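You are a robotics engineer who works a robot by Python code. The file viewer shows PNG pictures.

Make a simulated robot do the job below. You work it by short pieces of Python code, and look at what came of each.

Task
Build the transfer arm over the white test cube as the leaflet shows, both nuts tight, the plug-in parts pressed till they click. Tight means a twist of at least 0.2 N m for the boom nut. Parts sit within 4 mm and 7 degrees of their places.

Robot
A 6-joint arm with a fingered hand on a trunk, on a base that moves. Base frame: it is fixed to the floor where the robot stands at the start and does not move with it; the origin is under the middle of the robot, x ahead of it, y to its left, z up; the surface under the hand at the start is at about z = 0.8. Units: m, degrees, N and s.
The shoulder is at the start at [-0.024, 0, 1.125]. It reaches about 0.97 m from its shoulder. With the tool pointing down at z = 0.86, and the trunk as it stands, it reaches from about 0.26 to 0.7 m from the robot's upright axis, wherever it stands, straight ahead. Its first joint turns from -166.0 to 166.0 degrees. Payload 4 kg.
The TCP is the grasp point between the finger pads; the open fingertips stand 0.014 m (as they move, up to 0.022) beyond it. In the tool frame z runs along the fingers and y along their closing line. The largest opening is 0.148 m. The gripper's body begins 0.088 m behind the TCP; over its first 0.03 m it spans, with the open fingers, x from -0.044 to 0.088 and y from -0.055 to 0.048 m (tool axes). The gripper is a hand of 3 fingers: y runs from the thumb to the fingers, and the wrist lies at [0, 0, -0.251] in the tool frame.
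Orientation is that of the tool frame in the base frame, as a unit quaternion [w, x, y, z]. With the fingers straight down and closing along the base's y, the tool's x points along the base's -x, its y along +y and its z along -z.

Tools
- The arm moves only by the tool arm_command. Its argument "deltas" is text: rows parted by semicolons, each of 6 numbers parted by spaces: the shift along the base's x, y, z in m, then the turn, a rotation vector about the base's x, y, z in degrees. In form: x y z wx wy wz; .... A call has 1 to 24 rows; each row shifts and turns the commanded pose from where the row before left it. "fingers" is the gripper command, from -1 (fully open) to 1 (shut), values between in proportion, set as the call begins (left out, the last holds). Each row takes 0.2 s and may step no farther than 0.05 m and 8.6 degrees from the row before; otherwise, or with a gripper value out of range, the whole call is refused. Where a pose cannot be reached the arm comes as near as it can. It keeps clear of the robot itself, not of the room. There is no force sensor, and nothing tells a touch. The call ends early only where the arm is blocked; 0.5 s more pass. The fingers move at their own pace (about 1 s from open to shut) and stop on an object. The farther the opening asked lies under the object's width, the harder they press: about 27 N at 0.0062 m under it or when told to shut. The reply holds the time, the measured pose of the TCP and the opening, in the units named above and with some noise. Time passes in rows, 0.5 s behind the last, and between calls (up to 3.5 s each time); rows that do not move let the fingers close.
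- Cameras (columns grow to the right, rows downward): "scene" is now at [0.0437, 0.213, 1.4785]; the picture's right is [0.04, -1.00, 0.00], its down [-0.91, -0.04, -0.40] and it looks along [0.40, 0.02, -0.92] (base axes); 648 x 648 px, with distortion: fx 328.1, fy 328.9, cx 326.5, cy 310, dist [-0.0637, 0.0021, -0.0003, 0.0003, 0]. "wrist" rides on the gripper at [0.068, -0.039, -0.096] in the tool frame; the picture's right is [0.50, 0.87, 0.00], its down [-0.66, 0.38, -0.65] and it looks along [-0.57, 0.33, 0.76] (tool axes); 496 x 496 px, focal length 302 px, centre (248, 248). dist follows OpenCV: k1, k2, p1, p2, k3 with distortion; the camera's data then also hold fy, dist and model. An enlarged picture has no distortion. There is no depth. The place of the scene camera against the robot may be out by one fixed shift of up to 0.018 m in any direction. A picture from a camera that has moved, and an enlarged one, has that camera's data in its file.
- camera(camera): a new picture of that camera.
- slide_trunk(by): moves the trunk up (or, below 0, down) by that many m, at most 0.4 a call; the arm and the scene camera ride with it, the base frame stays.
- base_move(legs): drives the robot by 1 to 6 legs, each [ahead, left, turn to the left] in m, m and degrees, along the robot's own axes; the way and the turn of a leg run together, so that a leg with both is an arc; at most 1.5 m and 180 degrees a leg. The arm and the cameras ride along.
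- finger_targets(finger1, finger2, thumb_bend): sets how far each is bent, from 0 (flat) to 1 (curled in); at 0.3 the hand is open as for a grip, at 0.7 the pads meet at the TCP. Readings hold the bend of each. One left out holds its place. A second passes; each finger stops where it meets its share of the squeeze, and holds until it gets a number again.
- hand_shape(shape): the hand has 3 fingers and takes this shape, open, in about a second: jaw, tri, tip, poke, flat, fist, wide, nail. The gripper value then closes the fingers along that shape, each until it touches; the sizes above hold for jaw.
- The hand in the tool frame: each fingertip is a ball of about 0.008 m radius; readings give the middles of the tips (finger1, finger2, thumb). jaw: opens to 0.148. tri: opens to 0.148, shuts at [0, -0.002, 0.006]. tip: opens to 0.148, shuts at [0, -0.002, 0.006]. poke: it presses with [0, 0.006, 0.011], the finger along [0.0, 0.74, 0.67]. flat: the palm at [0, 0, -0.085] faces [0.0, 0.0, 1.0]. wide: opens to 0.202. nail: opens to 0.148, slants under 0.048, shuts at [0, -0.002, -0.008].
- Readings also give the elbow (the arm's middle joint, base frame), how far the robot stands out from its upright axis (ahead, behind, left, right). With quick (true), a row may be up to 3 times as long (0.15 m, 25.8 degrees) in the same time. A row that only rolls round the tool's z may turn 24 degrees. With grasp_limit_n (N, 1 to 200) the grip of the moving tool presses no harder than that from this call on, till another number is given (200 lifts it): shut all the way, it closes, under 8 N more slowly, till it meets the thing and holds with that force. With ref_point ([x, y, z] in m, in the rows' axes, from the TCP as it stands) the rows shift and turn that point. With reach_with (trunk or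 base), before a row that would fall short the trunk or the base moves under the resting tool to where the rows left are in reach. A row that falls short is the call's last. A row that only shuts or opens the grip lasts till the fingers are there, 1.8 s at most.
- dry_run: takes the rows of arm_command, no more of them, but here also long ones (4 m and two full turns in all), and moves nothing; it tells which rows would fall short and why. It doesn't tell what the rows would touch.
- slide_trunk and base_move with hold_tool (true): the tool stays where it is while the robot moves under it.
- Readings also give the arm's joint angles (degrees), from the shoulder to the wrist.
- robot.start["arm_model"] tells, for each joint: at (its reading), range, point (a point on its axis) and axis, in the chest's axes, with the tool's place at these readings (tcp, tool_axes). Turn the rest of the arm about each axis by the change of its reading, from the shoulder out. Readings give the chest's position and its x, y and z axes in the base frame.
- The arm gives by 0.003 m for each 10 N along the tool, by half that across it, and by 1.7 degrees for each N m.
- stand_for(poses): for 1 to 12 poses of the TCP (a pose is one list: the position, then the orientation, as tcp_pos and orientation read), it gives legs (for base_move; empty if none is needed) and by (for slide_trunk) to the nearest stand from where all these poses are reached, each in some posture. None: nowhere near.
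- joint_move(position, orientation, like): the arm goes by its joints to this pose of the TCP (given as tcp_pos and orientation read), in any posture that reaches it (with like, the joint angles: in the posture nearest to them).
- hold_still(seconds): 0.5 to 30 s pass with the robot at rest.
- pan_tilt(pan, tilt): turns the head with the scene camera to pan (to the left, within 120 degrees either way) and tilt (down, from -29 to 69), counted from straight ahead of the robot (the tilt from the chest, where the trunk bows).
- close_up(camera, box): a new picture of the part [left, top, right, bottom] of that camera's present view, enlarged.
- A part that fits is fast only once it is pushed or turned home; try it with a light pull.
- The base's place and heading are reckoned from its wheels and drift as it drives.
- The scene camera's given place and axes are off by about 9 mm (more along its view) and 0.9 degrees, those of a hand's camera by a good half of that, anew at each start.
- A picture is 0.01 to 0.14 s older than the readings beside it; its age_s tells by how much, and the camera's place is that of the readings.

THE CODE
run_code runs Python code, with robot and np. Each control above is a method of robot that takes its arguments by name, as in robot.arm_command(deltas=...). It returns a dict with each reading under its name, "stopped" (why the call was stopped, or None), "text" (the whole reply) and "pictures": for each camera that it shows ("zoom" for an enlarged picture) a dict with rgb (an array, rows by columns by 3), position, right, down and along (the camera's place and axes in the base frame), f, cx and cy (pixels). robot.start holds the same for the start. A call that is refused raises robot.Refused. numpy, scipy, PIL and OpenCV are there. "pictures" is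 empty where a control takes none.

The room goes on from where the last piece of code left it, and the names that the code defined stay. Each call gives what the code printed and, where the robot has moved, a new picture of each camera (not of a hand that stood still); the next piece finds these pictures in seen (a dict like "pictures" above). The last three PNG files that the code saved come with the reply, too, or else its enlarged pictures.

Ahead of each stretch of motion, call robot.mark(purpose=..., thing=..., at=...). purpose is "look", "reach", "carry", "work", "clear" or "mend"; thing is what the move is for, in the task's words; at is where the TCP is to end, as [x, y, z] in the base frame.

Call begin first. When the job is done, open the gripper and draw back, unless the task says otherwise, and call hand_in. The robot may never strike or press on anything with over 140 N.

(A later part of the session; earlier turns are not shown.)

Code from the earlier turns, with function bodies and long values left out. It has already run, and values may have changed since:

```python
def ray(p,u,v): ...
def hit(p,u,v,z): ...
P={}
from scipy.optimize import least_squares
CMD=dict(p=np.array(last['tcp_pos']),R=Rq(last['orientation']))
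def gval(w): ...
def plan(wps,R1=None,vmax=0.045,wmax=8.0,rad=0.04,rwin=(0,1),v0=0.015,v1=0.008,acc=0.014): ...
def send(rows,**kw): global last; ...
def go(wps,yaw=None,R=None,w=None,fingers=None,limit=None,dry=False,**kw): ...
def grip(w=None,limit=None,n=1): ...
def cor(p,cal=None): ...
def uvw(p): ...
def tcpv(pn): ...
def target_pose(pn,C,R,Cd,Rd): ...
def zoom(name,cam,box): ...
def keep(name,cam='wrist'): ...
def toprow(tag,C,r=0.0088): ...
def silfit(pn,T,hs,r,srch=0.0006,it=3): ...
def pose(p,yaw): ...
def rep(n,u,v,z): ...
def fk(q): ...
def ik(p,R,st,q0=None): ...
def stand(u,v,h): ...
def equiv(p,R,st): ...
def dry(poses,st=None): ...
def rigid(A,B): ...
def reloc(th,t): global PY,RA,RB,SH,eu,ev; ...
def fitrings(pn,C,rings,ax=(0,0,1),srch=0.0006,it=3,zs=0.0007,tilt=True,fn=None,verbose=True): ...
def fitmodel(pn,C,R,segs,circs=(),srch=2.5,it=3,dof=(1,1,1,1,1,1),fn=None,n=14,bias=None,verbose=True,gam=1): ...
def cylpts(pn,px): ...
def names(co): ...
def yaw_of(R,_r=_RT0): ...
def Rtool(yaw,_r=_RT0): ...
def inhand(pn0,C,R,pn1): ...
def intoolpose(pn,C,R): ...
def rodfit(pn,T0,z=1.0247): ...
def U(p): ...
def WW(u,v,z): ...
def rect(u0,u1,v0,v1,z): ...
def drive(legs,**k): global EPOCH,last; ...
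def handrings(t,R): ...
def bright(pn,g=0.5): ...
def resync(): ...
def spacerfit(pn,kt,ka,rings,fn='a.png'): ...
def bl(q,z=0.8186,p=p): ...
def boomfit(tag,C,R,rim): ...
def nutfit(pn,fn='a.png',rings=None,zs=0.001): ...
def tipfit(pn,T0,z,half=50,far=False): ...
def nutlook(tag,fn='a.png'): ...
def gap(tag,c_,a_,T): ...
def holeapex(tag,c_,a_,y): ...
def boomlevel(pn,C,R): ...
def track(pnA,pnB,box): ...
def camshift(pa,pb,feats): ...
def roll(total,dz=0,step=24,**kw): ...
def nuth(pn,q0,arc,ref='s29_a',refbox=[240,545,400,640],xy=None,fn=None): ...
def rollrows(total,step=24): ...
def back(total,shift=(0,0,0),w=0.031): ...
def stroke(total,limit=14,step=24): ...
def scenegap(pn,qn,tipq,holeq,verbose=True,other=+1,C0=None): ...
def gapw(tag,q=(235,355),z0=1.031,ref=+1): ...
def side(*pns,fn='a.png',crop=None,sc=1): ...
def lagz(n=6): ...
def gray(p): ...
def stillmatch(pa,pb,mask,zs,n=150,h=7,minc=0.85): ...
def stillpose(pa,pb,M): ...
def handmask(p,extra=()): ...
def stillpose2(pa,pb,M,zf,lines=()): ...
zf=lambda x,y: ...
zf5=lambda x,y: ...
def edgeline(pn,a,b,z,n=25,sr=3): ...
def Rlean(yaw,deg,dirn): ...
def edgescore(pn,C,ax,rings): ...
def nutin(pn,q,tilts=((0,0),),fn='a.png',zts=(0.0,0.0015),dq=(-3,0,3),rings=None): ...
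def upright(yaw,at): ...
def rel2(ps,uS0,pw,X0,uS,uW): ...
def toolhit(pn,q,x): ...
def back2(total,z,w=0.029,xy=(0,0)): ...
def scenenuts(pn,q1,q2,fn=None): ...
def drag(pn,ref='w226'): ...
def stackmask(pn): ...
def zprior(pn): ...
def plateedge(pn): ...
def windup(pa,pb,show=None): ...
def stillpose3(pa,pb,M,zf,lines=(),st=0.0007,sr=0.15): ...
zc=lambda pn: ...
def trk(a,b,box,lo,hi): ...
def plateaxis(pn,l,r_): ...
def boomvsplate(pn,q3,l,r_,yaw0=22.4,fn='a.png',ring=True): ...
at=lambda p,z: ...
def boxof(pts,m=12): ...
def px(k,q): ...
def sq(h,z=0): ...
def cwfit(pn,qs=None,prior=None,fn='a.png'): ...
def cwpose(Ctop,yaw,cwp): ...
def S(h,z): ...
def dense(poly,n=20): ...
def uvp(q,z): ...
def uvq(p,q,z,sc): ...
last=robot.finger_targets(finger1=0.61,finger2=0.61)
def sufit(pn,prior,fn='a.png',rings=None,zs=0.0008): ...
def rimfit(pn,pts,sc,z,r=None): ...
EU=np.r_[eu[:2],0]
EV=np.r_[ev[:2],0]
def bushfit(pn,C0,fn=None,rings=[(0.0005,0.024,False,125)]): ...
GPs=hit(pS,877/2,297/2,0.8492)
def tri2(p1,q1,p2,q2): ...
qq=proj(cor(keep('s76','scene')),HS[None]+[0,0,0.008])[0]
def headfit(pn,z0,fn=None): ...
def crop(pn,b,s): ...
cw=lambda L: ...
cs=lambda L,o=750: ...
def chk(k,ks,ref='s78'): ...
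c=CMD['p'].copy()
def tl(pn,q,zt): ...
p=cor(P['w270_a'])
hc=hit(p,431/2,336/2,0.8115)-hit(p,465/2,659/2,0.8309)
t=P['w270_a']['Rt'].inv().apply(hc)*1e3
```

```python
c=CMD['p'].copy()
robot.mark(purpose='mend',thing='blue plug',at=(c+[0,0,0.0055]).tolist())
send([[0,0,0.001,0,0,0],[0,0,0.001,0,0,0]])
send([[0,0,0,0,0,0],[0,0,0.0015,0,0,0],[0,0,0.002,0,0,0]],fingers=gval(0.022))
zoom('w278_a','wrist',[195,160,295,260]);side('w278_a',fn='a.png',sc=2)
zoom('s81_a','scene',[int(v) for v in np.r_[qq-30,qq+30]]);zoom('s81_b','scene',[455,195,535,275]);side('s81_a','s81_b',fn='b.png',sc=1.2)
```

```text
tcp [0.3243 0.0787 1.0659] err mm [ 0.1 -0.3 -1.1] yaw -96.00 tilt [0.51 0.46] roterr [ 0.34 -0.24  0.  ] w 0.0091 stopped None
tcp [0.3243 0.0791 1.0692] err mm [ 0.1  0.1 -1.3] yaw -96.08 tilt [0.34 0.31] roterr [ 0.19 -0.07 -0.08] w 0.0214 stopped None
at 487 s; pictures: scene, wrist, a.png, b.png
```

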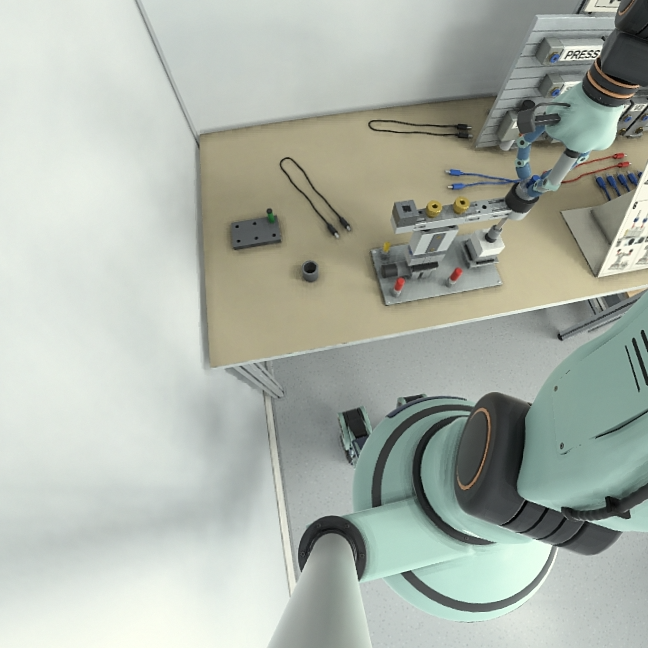

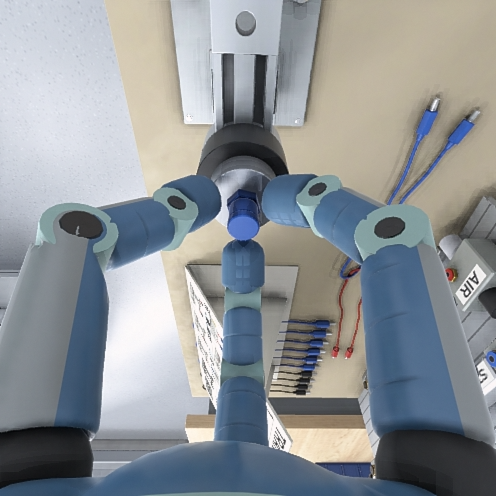

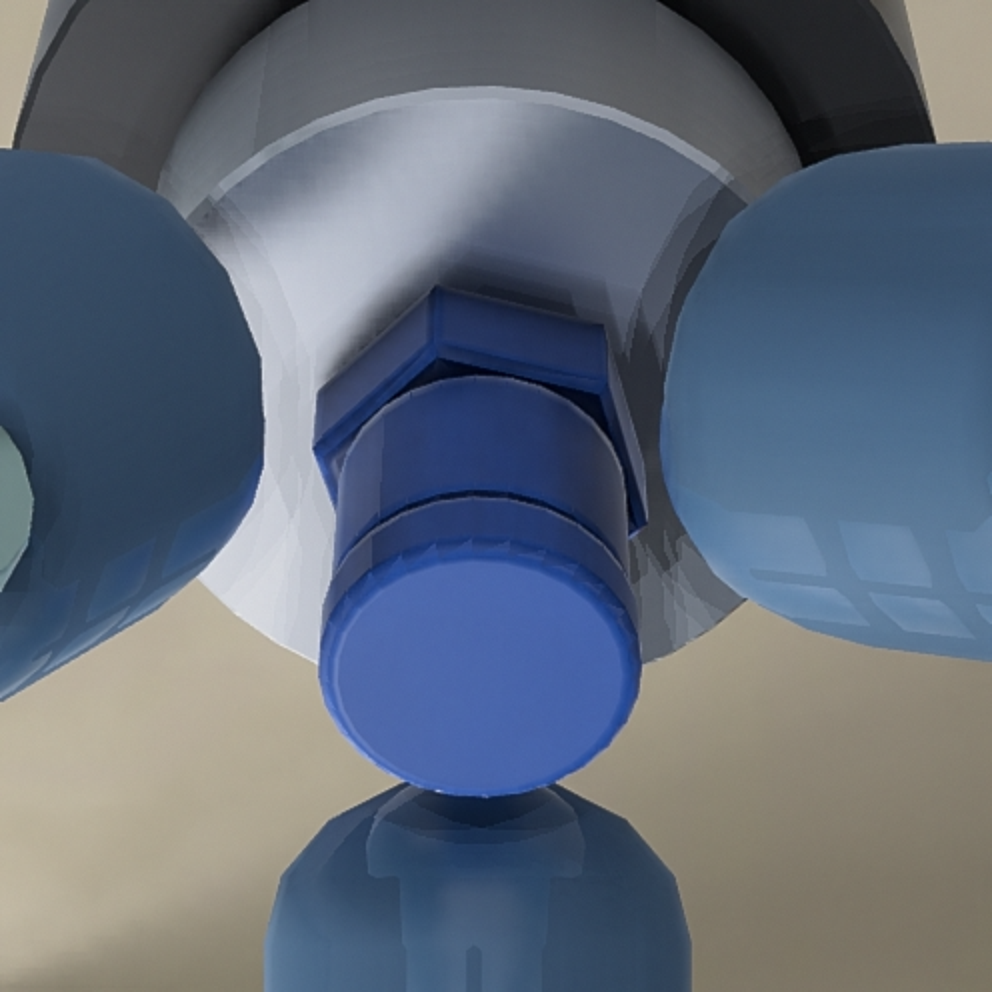

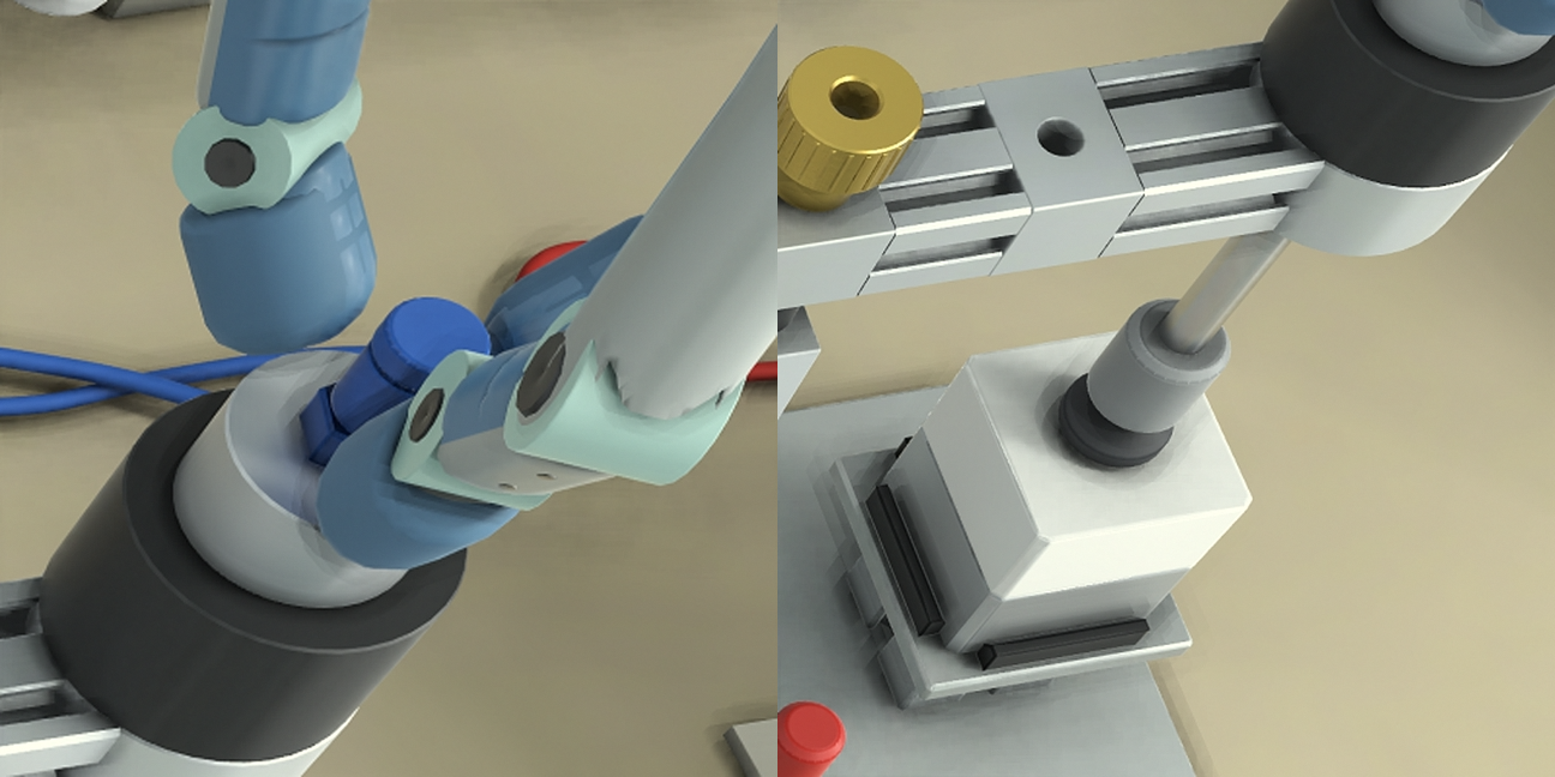

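```python
pn='w278_a'
print('CMD',CMD['p'],'off',np.round((tcpv(pn)-CMD['p'])*1e3,2))
for z in (0.002,0.003,0.004,0.005):
    a=tl(pn,(319/2,668/2),z+0.0007);b=tl(pn,(642/2,668/2),z+0.0007)
    print(z,'top',tl(pn,(480/2,676/2),z),'dia',round(float(np.linalg.norm(a-b)),2),'hex centre',tl(pn,(438/2,286/2),z+0.0194)-[7.83,-2.03],'head centre if seated',tl(pn,(487/2,85/2),z+0.0194+0.0005)-[17,0])
def headcirc(pn,z):
    pts=[(487,85),(215,200),(745,195),(350,112),(620,108),(200,580),(260,628),(315,660),(650,662),(700,637),(745,602)]
    Q=np.array([tl(pn,(x/2,y/2),z) for x,y in pts]);s=least_squares(lambda x:np.linalg.norm(Q-x[:2],axis=1)-x[2],[0,0,17]);return np.round(s.x,2),round(float(s.fun.std()),2)
for z in (0.022,0.023,0.024,0.025):print(z,'head',headcirc(pn,z+0.0004))
print('two views',[np.round(uvw(x)*1e3,2) for x in tri2(cor(P[pn]),(480/2,676/2),cor(P['s81_a']),(439/1.2,333/1.2))],'T',np.round(uvw(tcpv(pn))*1e3,2))
```

```text
CMD [0.3242 0.079  1.0705] off [ 0.08  0.2  -0.7 ]
0.002 top [2.03 0.5 ] dia 13.65 hex centre [1.51 0.44] head centre if seated [1.95 0.69]
0.003 top [1.26 0.48] dia 13.78 hex centre [0.93 0.4 ] head centre if seated [1.45 0.68]
0.004 top [0.49 0.46] dia 13.92 hex centre [0.35 0.37] head centre if seated [0.95 0.66]
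0.005 top [-0.28  0.44] dia 14.06 hex centre [-0.24  0.33] head centre if seated [0.44 0.65]
0.022 head (array([ 1.73,  0.4 , 16.77]), 0.16)
0.023 head (array([ 1.08,  0.38, 16.91]), 0.16)
0.024 head (array([ 0.44,  0.37, 17.05]), 0.16)
0.025 head (array([-0.2 ,  0.35, 17.19]), 0.16)
two views [array([ 136.1 ,   -5.25, 1067.3 ]), array([ 136.31,   -5.33, 1067.47])] T [ 137.73   -5.77 1069.82]
at 487 s; pictures: none, as the robot has not moved
```

```python
c=CMD['p'].copy()
robot.mark(purpose='work',thing='blue plug',at=(c+0.0038*EU-[0,0,0.010]).tolist())
send([[0,0,-0.001,0,0,0]])
grip(limit=16)
def snap(k,ks):
    zoom(f'w{k}_a','wrist',[195,160,295,260]);zoom(f's{ks}_a','scene',[int(v) for v in np.r_[qq-30,qq+30]]);zoom(f's{ks}_b','scene',[455,195,535,275])
    f=lambda t:np.round(t,1).tolist()
    print('H3',f(track('s81_b',f's{ks}_b',(205,85,265,140))),'nut',f(track('s81_b',f's{ks}_b',(20,40,115,120))),'cup',f(track('s81_b',f's{ks}_b',(255,250,385,360))),'cube',f(track('s81_b',f's{ks}_b',(180,420,300,520))),'head',f(track('s81_a',f's{ks}_a',(130,400,260,520))),'bush',f(track('s81_a',f's{ks}_a',(20,420,120,560))))
    print(last['fingertips'],'off',np.round((tcpv(f'w{k}_a')-CMD['p'])*1e3,2))
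    side(f'w{k}_a',fn='a.png',sc=2);side(f's{ks}_a',f's{ks}_b',fn='b.png',sc=1.2)
snap(279,82)
```

```text
tcp [0.3255 0.079  1.0678] err mm [ 1.3 -0.  -1.7] yaw -96.08 tilt [0.34 0.31] roterr [ 0.19 -0.07 -0.08] w 0.0214 stopped None
tcp [0.3254 0.0791 1.0675] err mm [ 1.2  0.1 -2. ] yaw -96.08 tilt [0.34 0.31] roterr [ 0.19 -0.07 -0.08] w 0.0105 stopped None
tips [[0.0117, 0.0058, 0.0056], [-0.0101, 0.0059, 0.0054], [-0.0006, -0.0116, 0.005]] bend [0.68, 0.69, 0.67]
H3 [-0.3, -0.1] nut [-0.5, 0.2] cup [7.1, 0.4] cube [0.4, 0.2] head [4.0, -4.2] bush [1.5, -1.4]
[[0.0117, 0.0058, 0.0056], [-0.0101, 0.0059, 0.0054], [-0.0006, -0.0116, 0.005]] off [ 0.17 -0.17 -0.89]
at 489 s; pictures: scene, wrist, a.png, b.png
```

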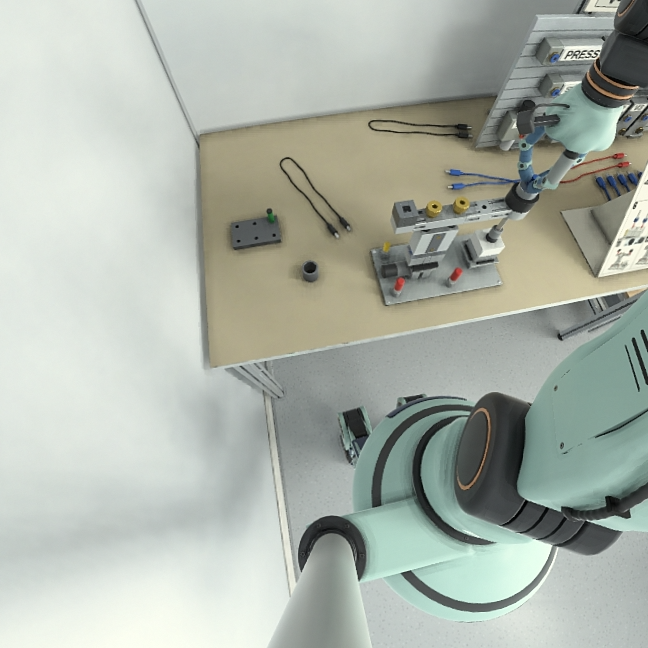

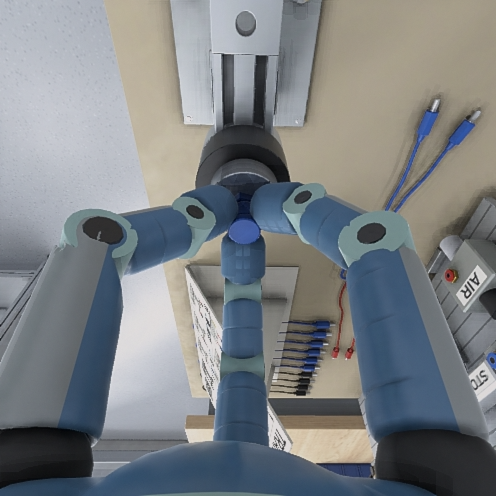

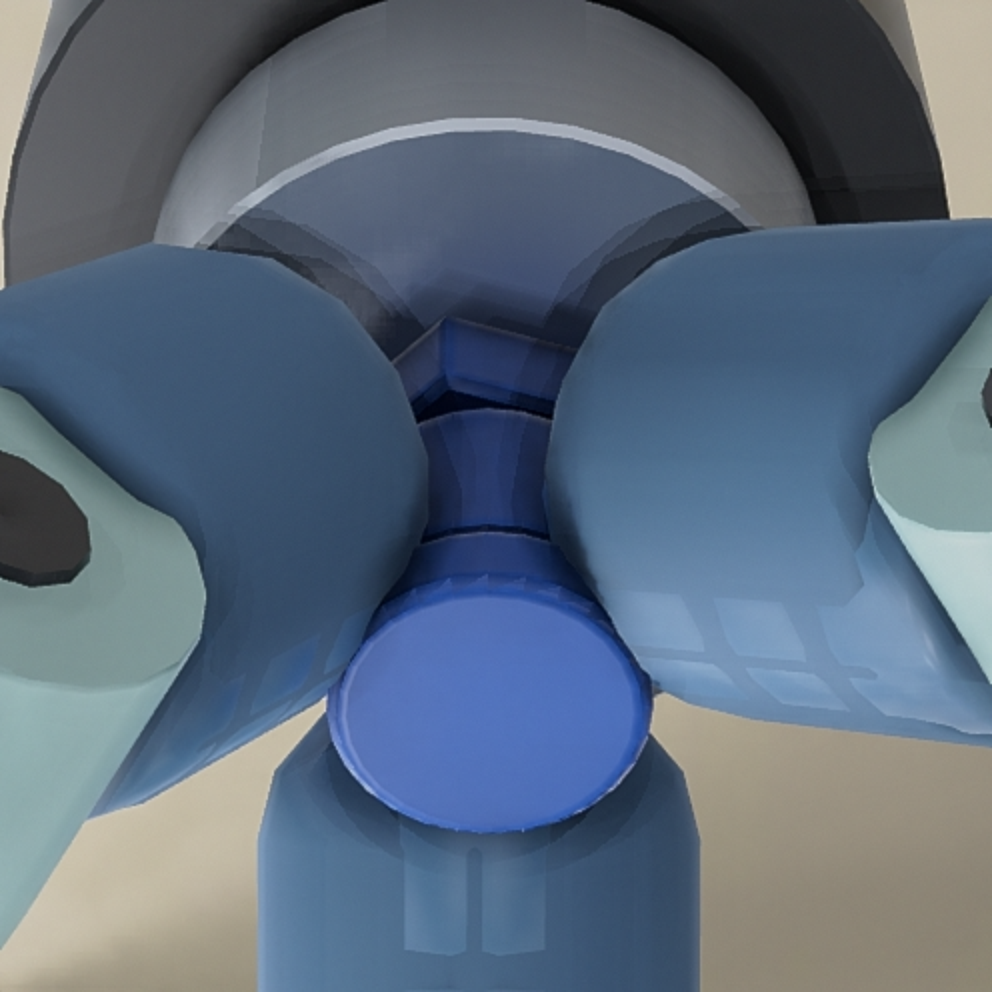

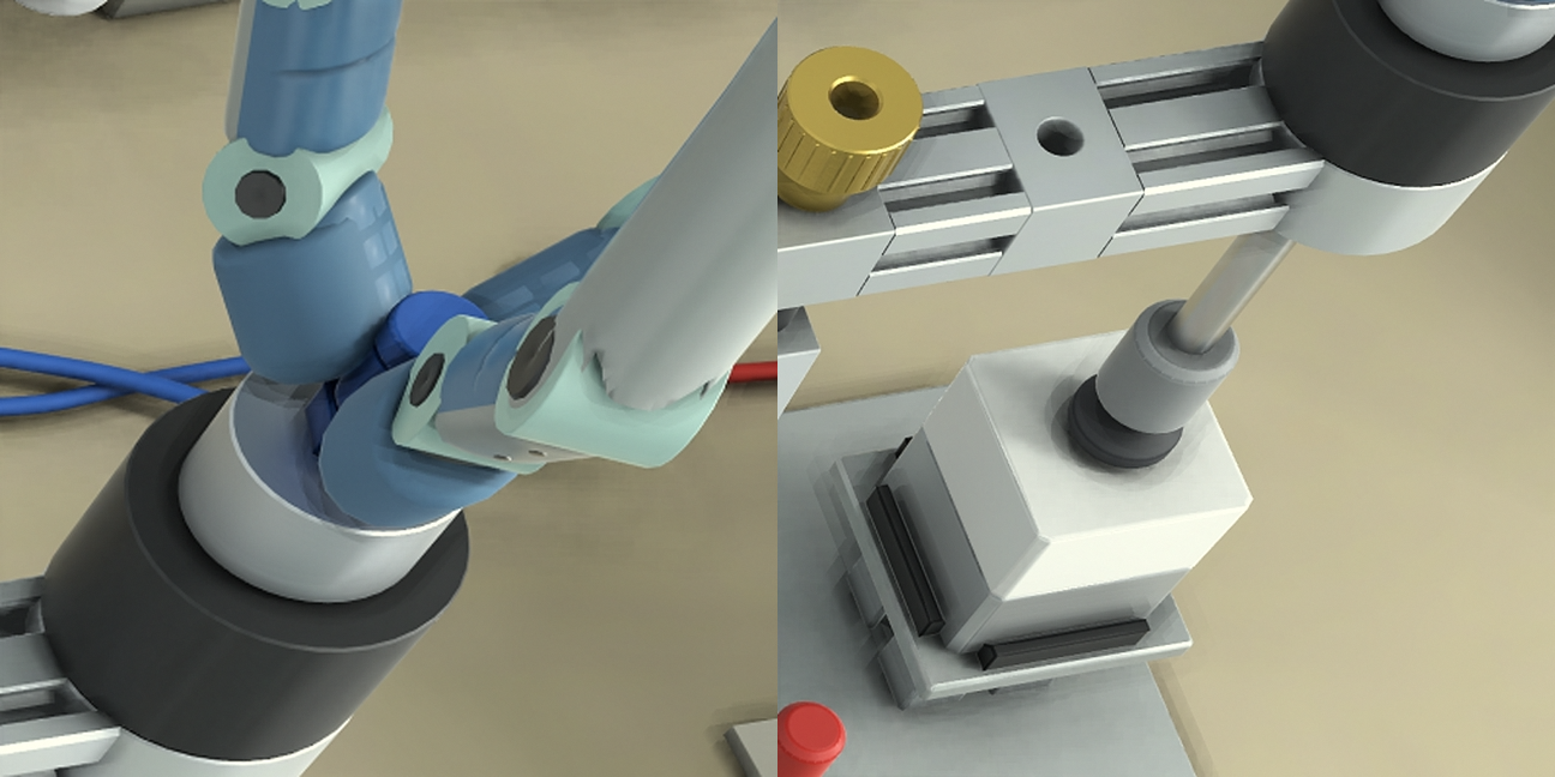

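```python
c0=CMD['p'].copy()
go([c0+0.003*EU-[0,0,0.004],c0+0.0036*EU-[0,0,0.0095]],vmax=0.002,v0=0.002,v1=0.001,rad=0.001)
snap(280,83)
```

```text
tcp [0.3267 0.0779 1.0637] err mm [1.  2.2 3.7] yaw -96.00 tilt [0.51 0.46] roterr [ 0.34 -0.24  0.  ] w 0.0107 stopped None
H3 [5.2, -2.4] nut [8.2, -4.1] cup [1.3, -0.1] cube [0.1, -1.0] head [8.6, -2.8] bush [5.8, -2.0]
[[0.0102, 0.0068, 0.0048], [-0.0104, 0.0063, 0.0039], [-0.0002, -0.01, 0.0049]] off [0.31 0.47 1.55]
at 490 s; pictures: scene, wrist, a.png, b.png
```

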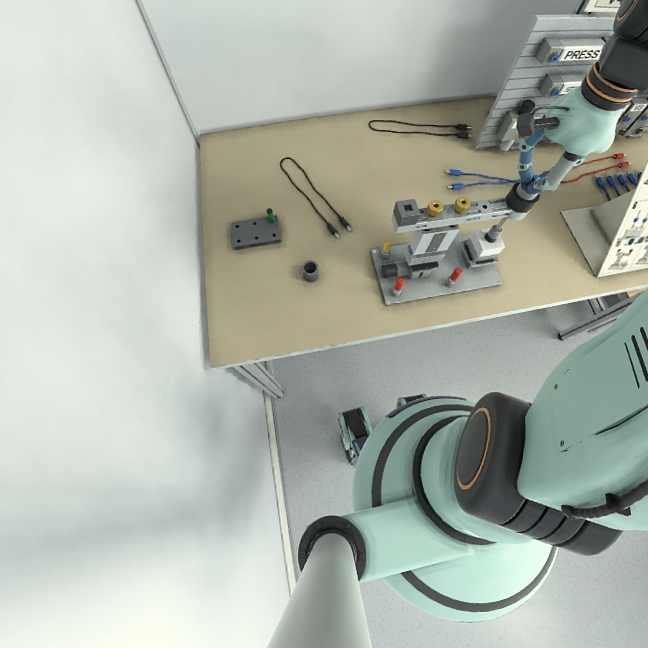

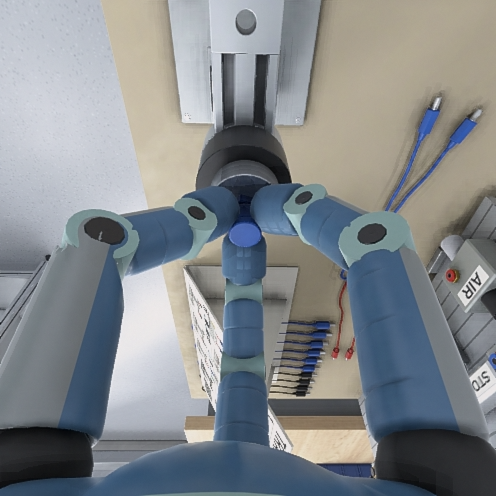

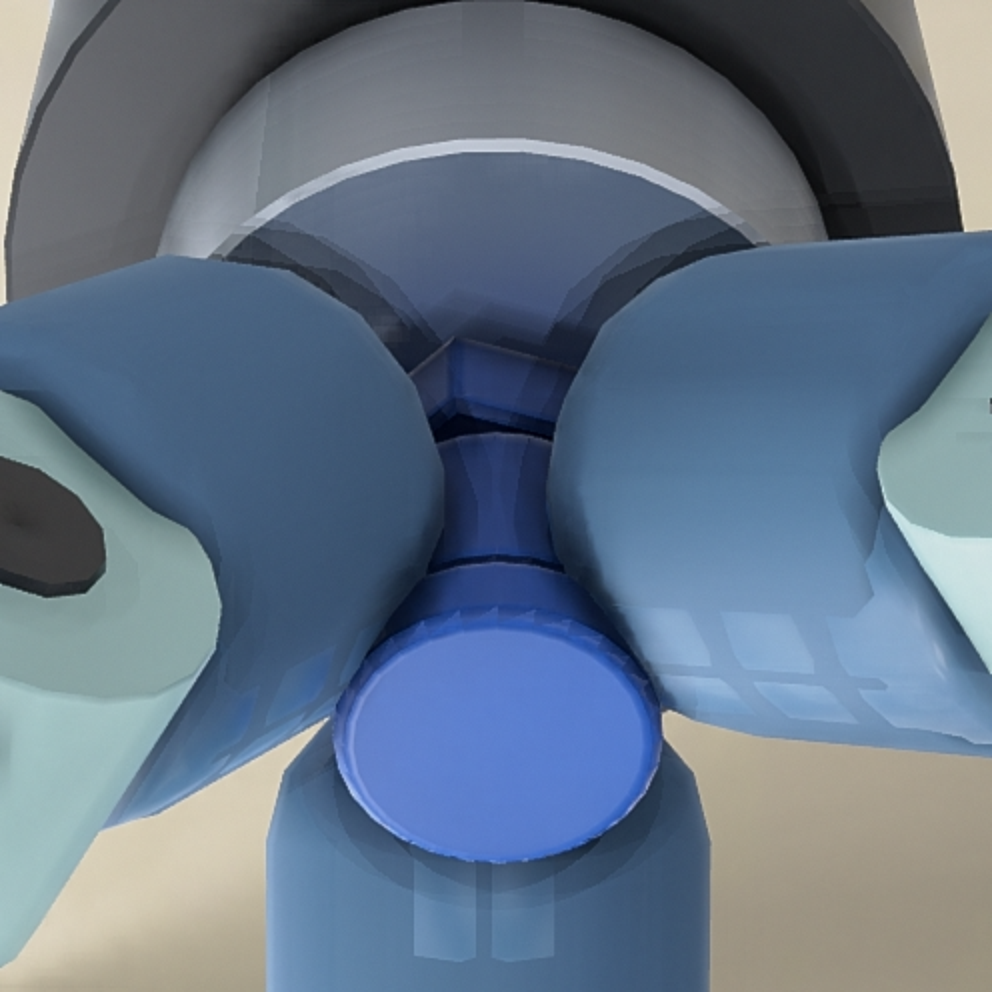

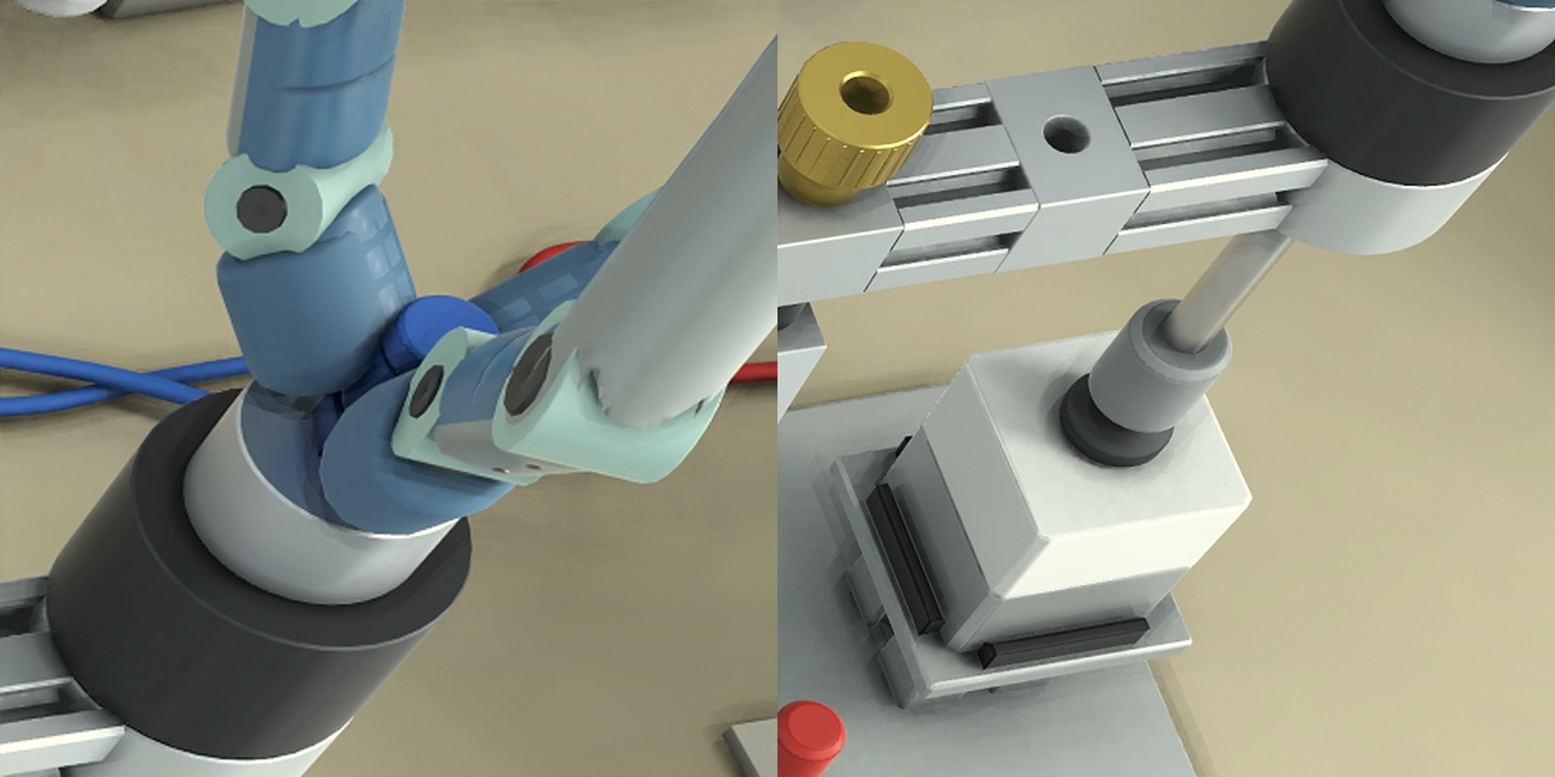

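```python
go([c0+[0,0,-0.001],c0+[0,0,0.0035]],vmax=0.003,v0=0.003,v1=0.001,rad=0.001)
snap(281,84)
```

```text
tcp [0.3262 0.0792 1.0704] err mm [ 2.   0.2 -2.6] yaw -96.08 tilt [0.26 0.23] roterr [ 0.11  0.01 -0.08] w 0.0099 stopped None
H3 [-1.7, -2.3] nut [-1.4, -0.3] cup [7.0, -11.6] cube [0.4, 0.2] head [12.7, -21.7] bush [-0.8, -5.6]
[[0.0102, 0.0068, 0.0048], [-0.0101, 0.0057, 0.0045], [0.0004, -0.0106, 0.0055]] off [ 0.64  0.02 -0.81]
at 492 s; pictures: scene, wrist, a.png, b.png
```

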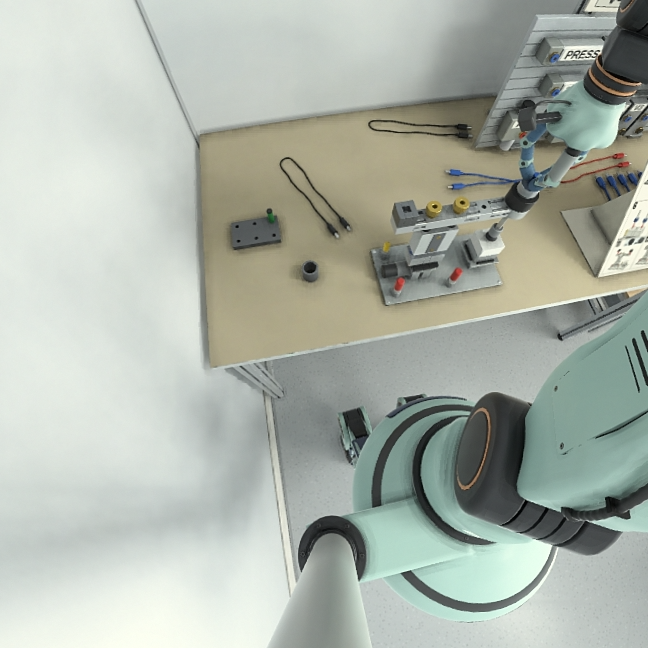

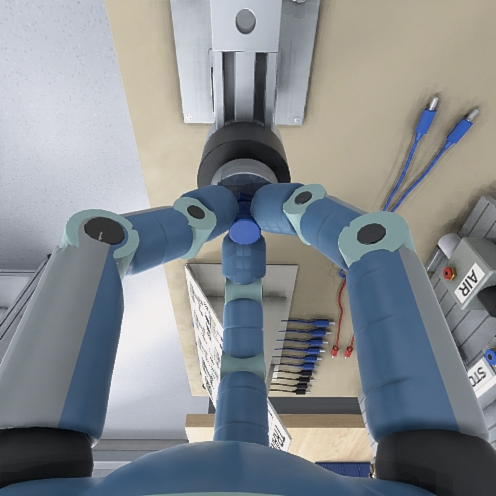

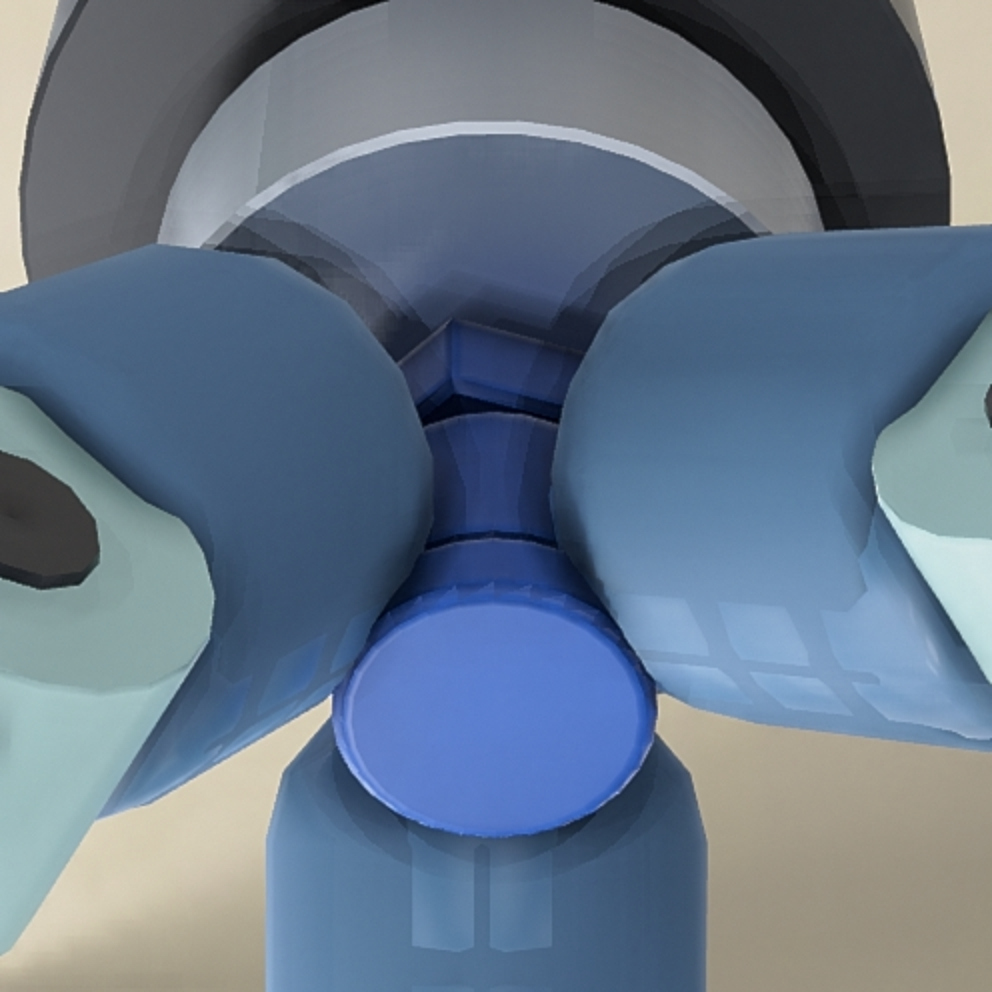

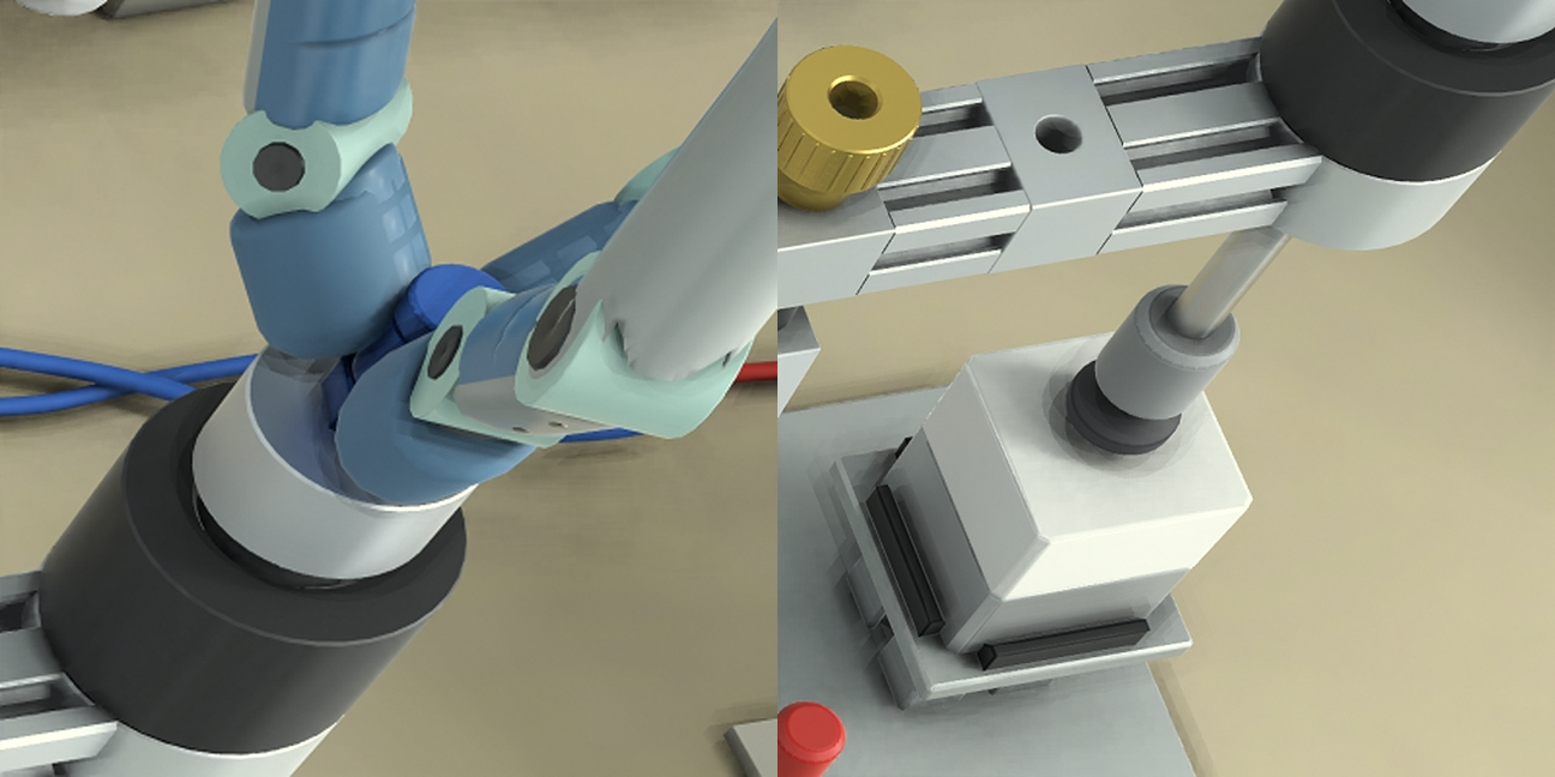

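```python
go([c0-0.0003*EV-[0,0,0.0009]],vmax=0.002,v0=0.002,v1=0.001)
robot.mark(purpose='clear',thing='blue plug',at=at(c0,1.11).tolist())
grip(0.028)
snap(282,85)
zoom('w282_c','wrist',[140,0,350,210]);side('w282_c',fn='c.png',sc=2)
```

```text
tcp [0.3261 0.0783 1.0669] err mm [ 2.1 -0.6 -1.7] yaw -96.08 tilt [0.34 0.31] roterr [ 0.19 -0.07 -0.08] w 0.0099 stopped None
tcp [0.3261 0.0784 1.0667] err mm [ 2.1 -0.5 -1.9] yaw -96.08 tilt [0.26 0.23] roterr [ 0.11  0.01 -0.08] w 0.0298 stopped None
tips [[0.0185, 0.0106, 0.0058], [-0.0193, 0.0111, 0.0052], [0.0001, -0.0223, 0.0057]] bend [0.63, 0.63, 0.62]
H3 [-1.6, -2.7] nut [-0.4, -0.7] cup [1.6, -4.8] cube [0.2, 0.1] head [1.9, -6.9] bush [-1.0, -6.0]
[[0.0185, 0.0106, 0.0058], [-0.0193, 0.0111, 0.0052], [0.0001, -0.0223, 0.0057]] off [ 0.99 -0.03 -0.95]
at 494 s; pictures: scene, wrist, a.png, b.png, c.png
```

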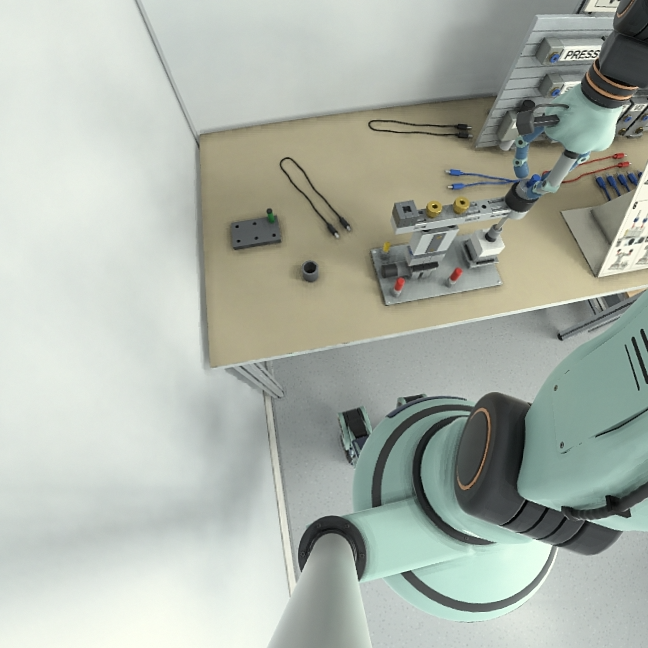

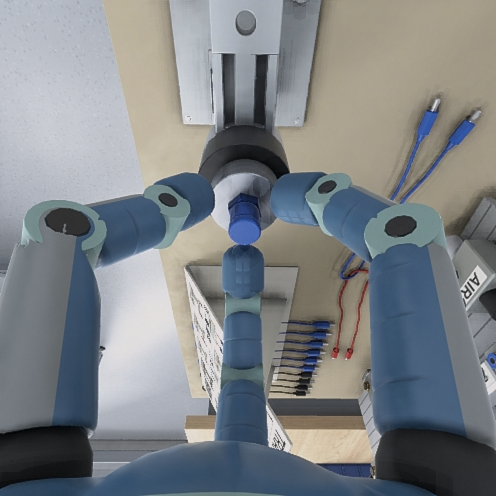

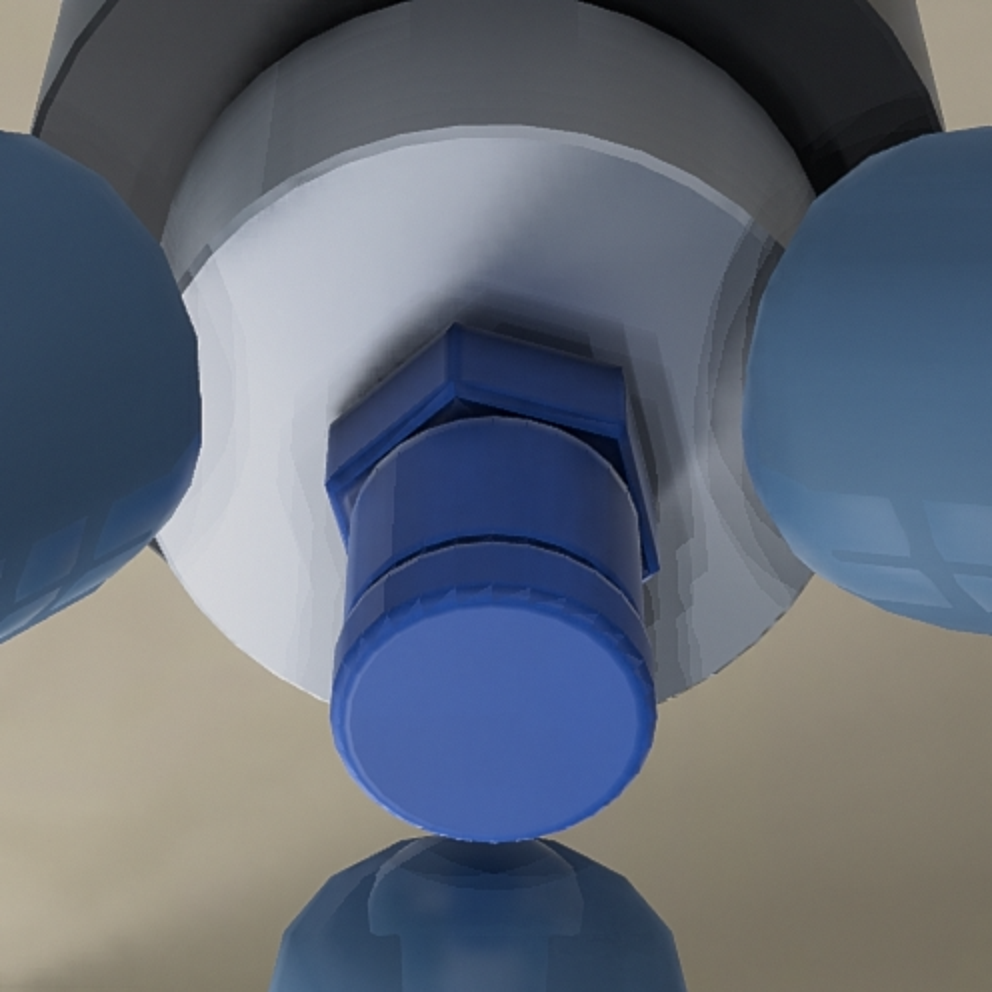

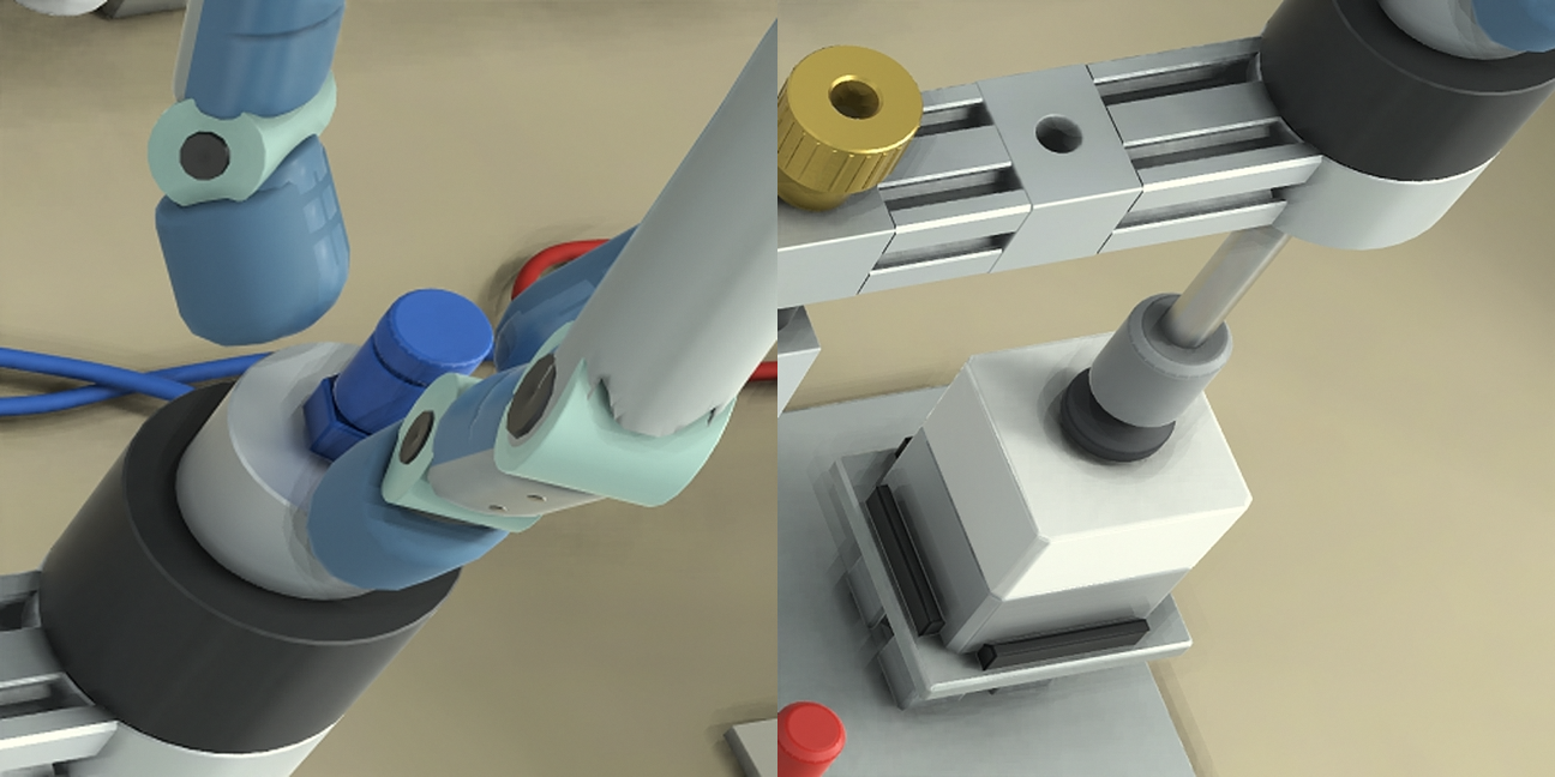

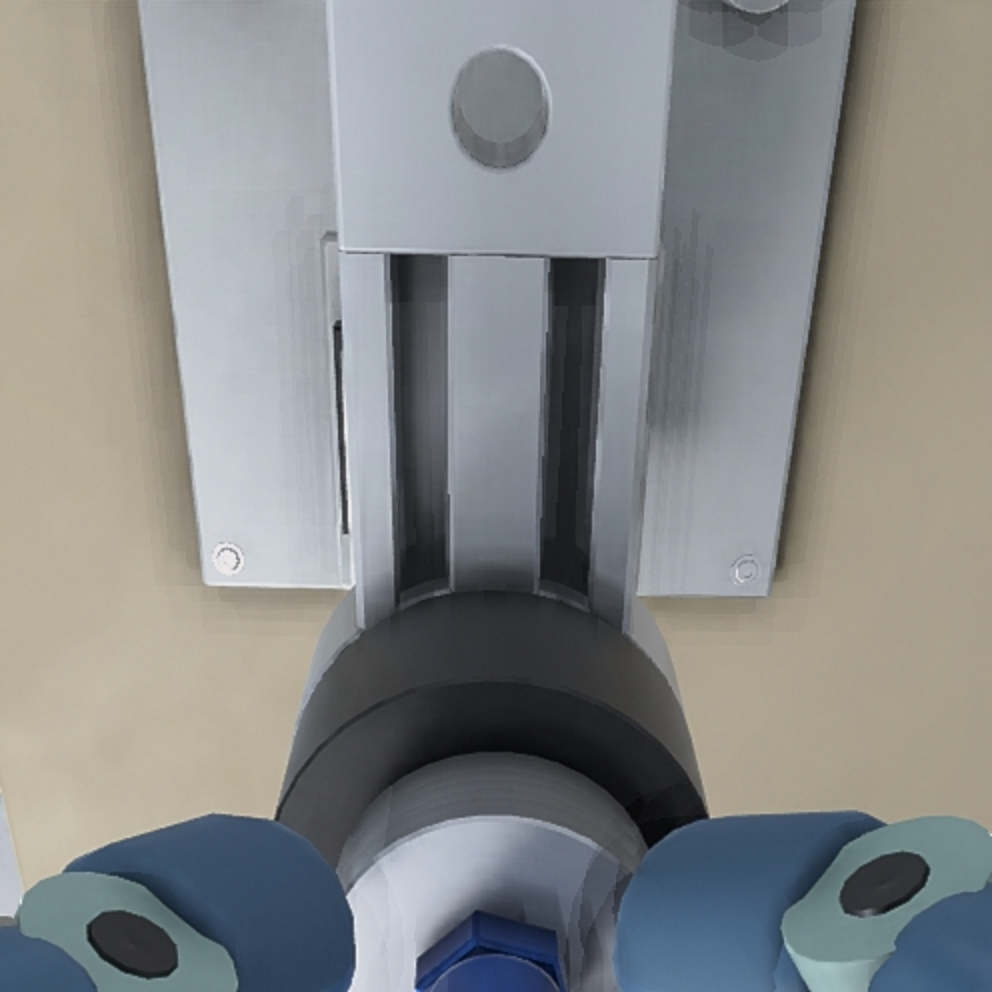

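```python
Cb,Rb=boomvsplate('w282_c',(250,54),[(71,10),(99,275)],[(425.5,10),(388,280)],yaw0=22.6)
H3w=hit(cor(P['w282_c']),250,54,1.0082);print('H3',H3w,uvw(H3w))
c=CMD['p'].copy();tg=at(GPs+[0.0000,-0.0012,0],0.880)
robot.mark(purpose='reach',thing='green plug',at=at(tg,0.848).tolist())
wps=[at(c,1.125),at(c+(tg-c)*0.62,1.095),at(tg,0.945),tg]
kw=dict(yaw=-67.5,rad=[0.025,0.08,0.05],v0=0.008,acc=0.012,rwin=(0.12,0.85))
go(wps,dry=True,**kw)
rows,_,_=plan(wps,Rtool(-67.5),rad=kw['rad'],v0=0.008,acc=0.012,rwin=(0.12,0.85))
Q=c+np.cumsum(np.array(rows)[:,:3],0);print(np.round([uvw(x) for x in Q],3).tolist())
```

```text
w282_c C [0.2717 0.2078 1.0088] uv [-1.13 -1.53] yaw 22.46 tilt [0. 0.] res [-0.2, 0.4, 0.7, -0.5, 0.2]
w282_c dir 22.671 rms mm 0.11 len 100
w282_c dir 22.475 rms mm 0.06 len 103
plate yaw 22.57 width 140.4
off the plate axis mm: shaft 0.66 hole 0.52 ring 0.39
H3 [0.2997 0.1404 1.0082] [ 0.0718 -0.0034  1.0082]
18 every row is in reach
[[0.138, -0.006, 1.076], [0.138, -0.006, 1.096], [0.127, -0.001, 1.121], [0.089, 0.017, 1.12], [0.049, 0.035, 1.115], [0.01, 0.054, 1.111], [-0.029, 0.072, 1.106], [-0.068, 0.09, 1.102], [-0.107, 0.108, 1.093], [-0.143, 0.125, 1.077], [-0.177, 0.141, 1.054], [-0.207, 0.156, 1.027], [-0.238, 0.17, 0.999], [-0.268, 0.184, 0.971], [-0.29, 0.194, 0.937], [-0.297, 0.197, 0.907], [-0.297, 0.198, 0.888], [-0.297, 0.198, 0.88]]
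at 494 s; pictures: scene, wrist, a.png
```

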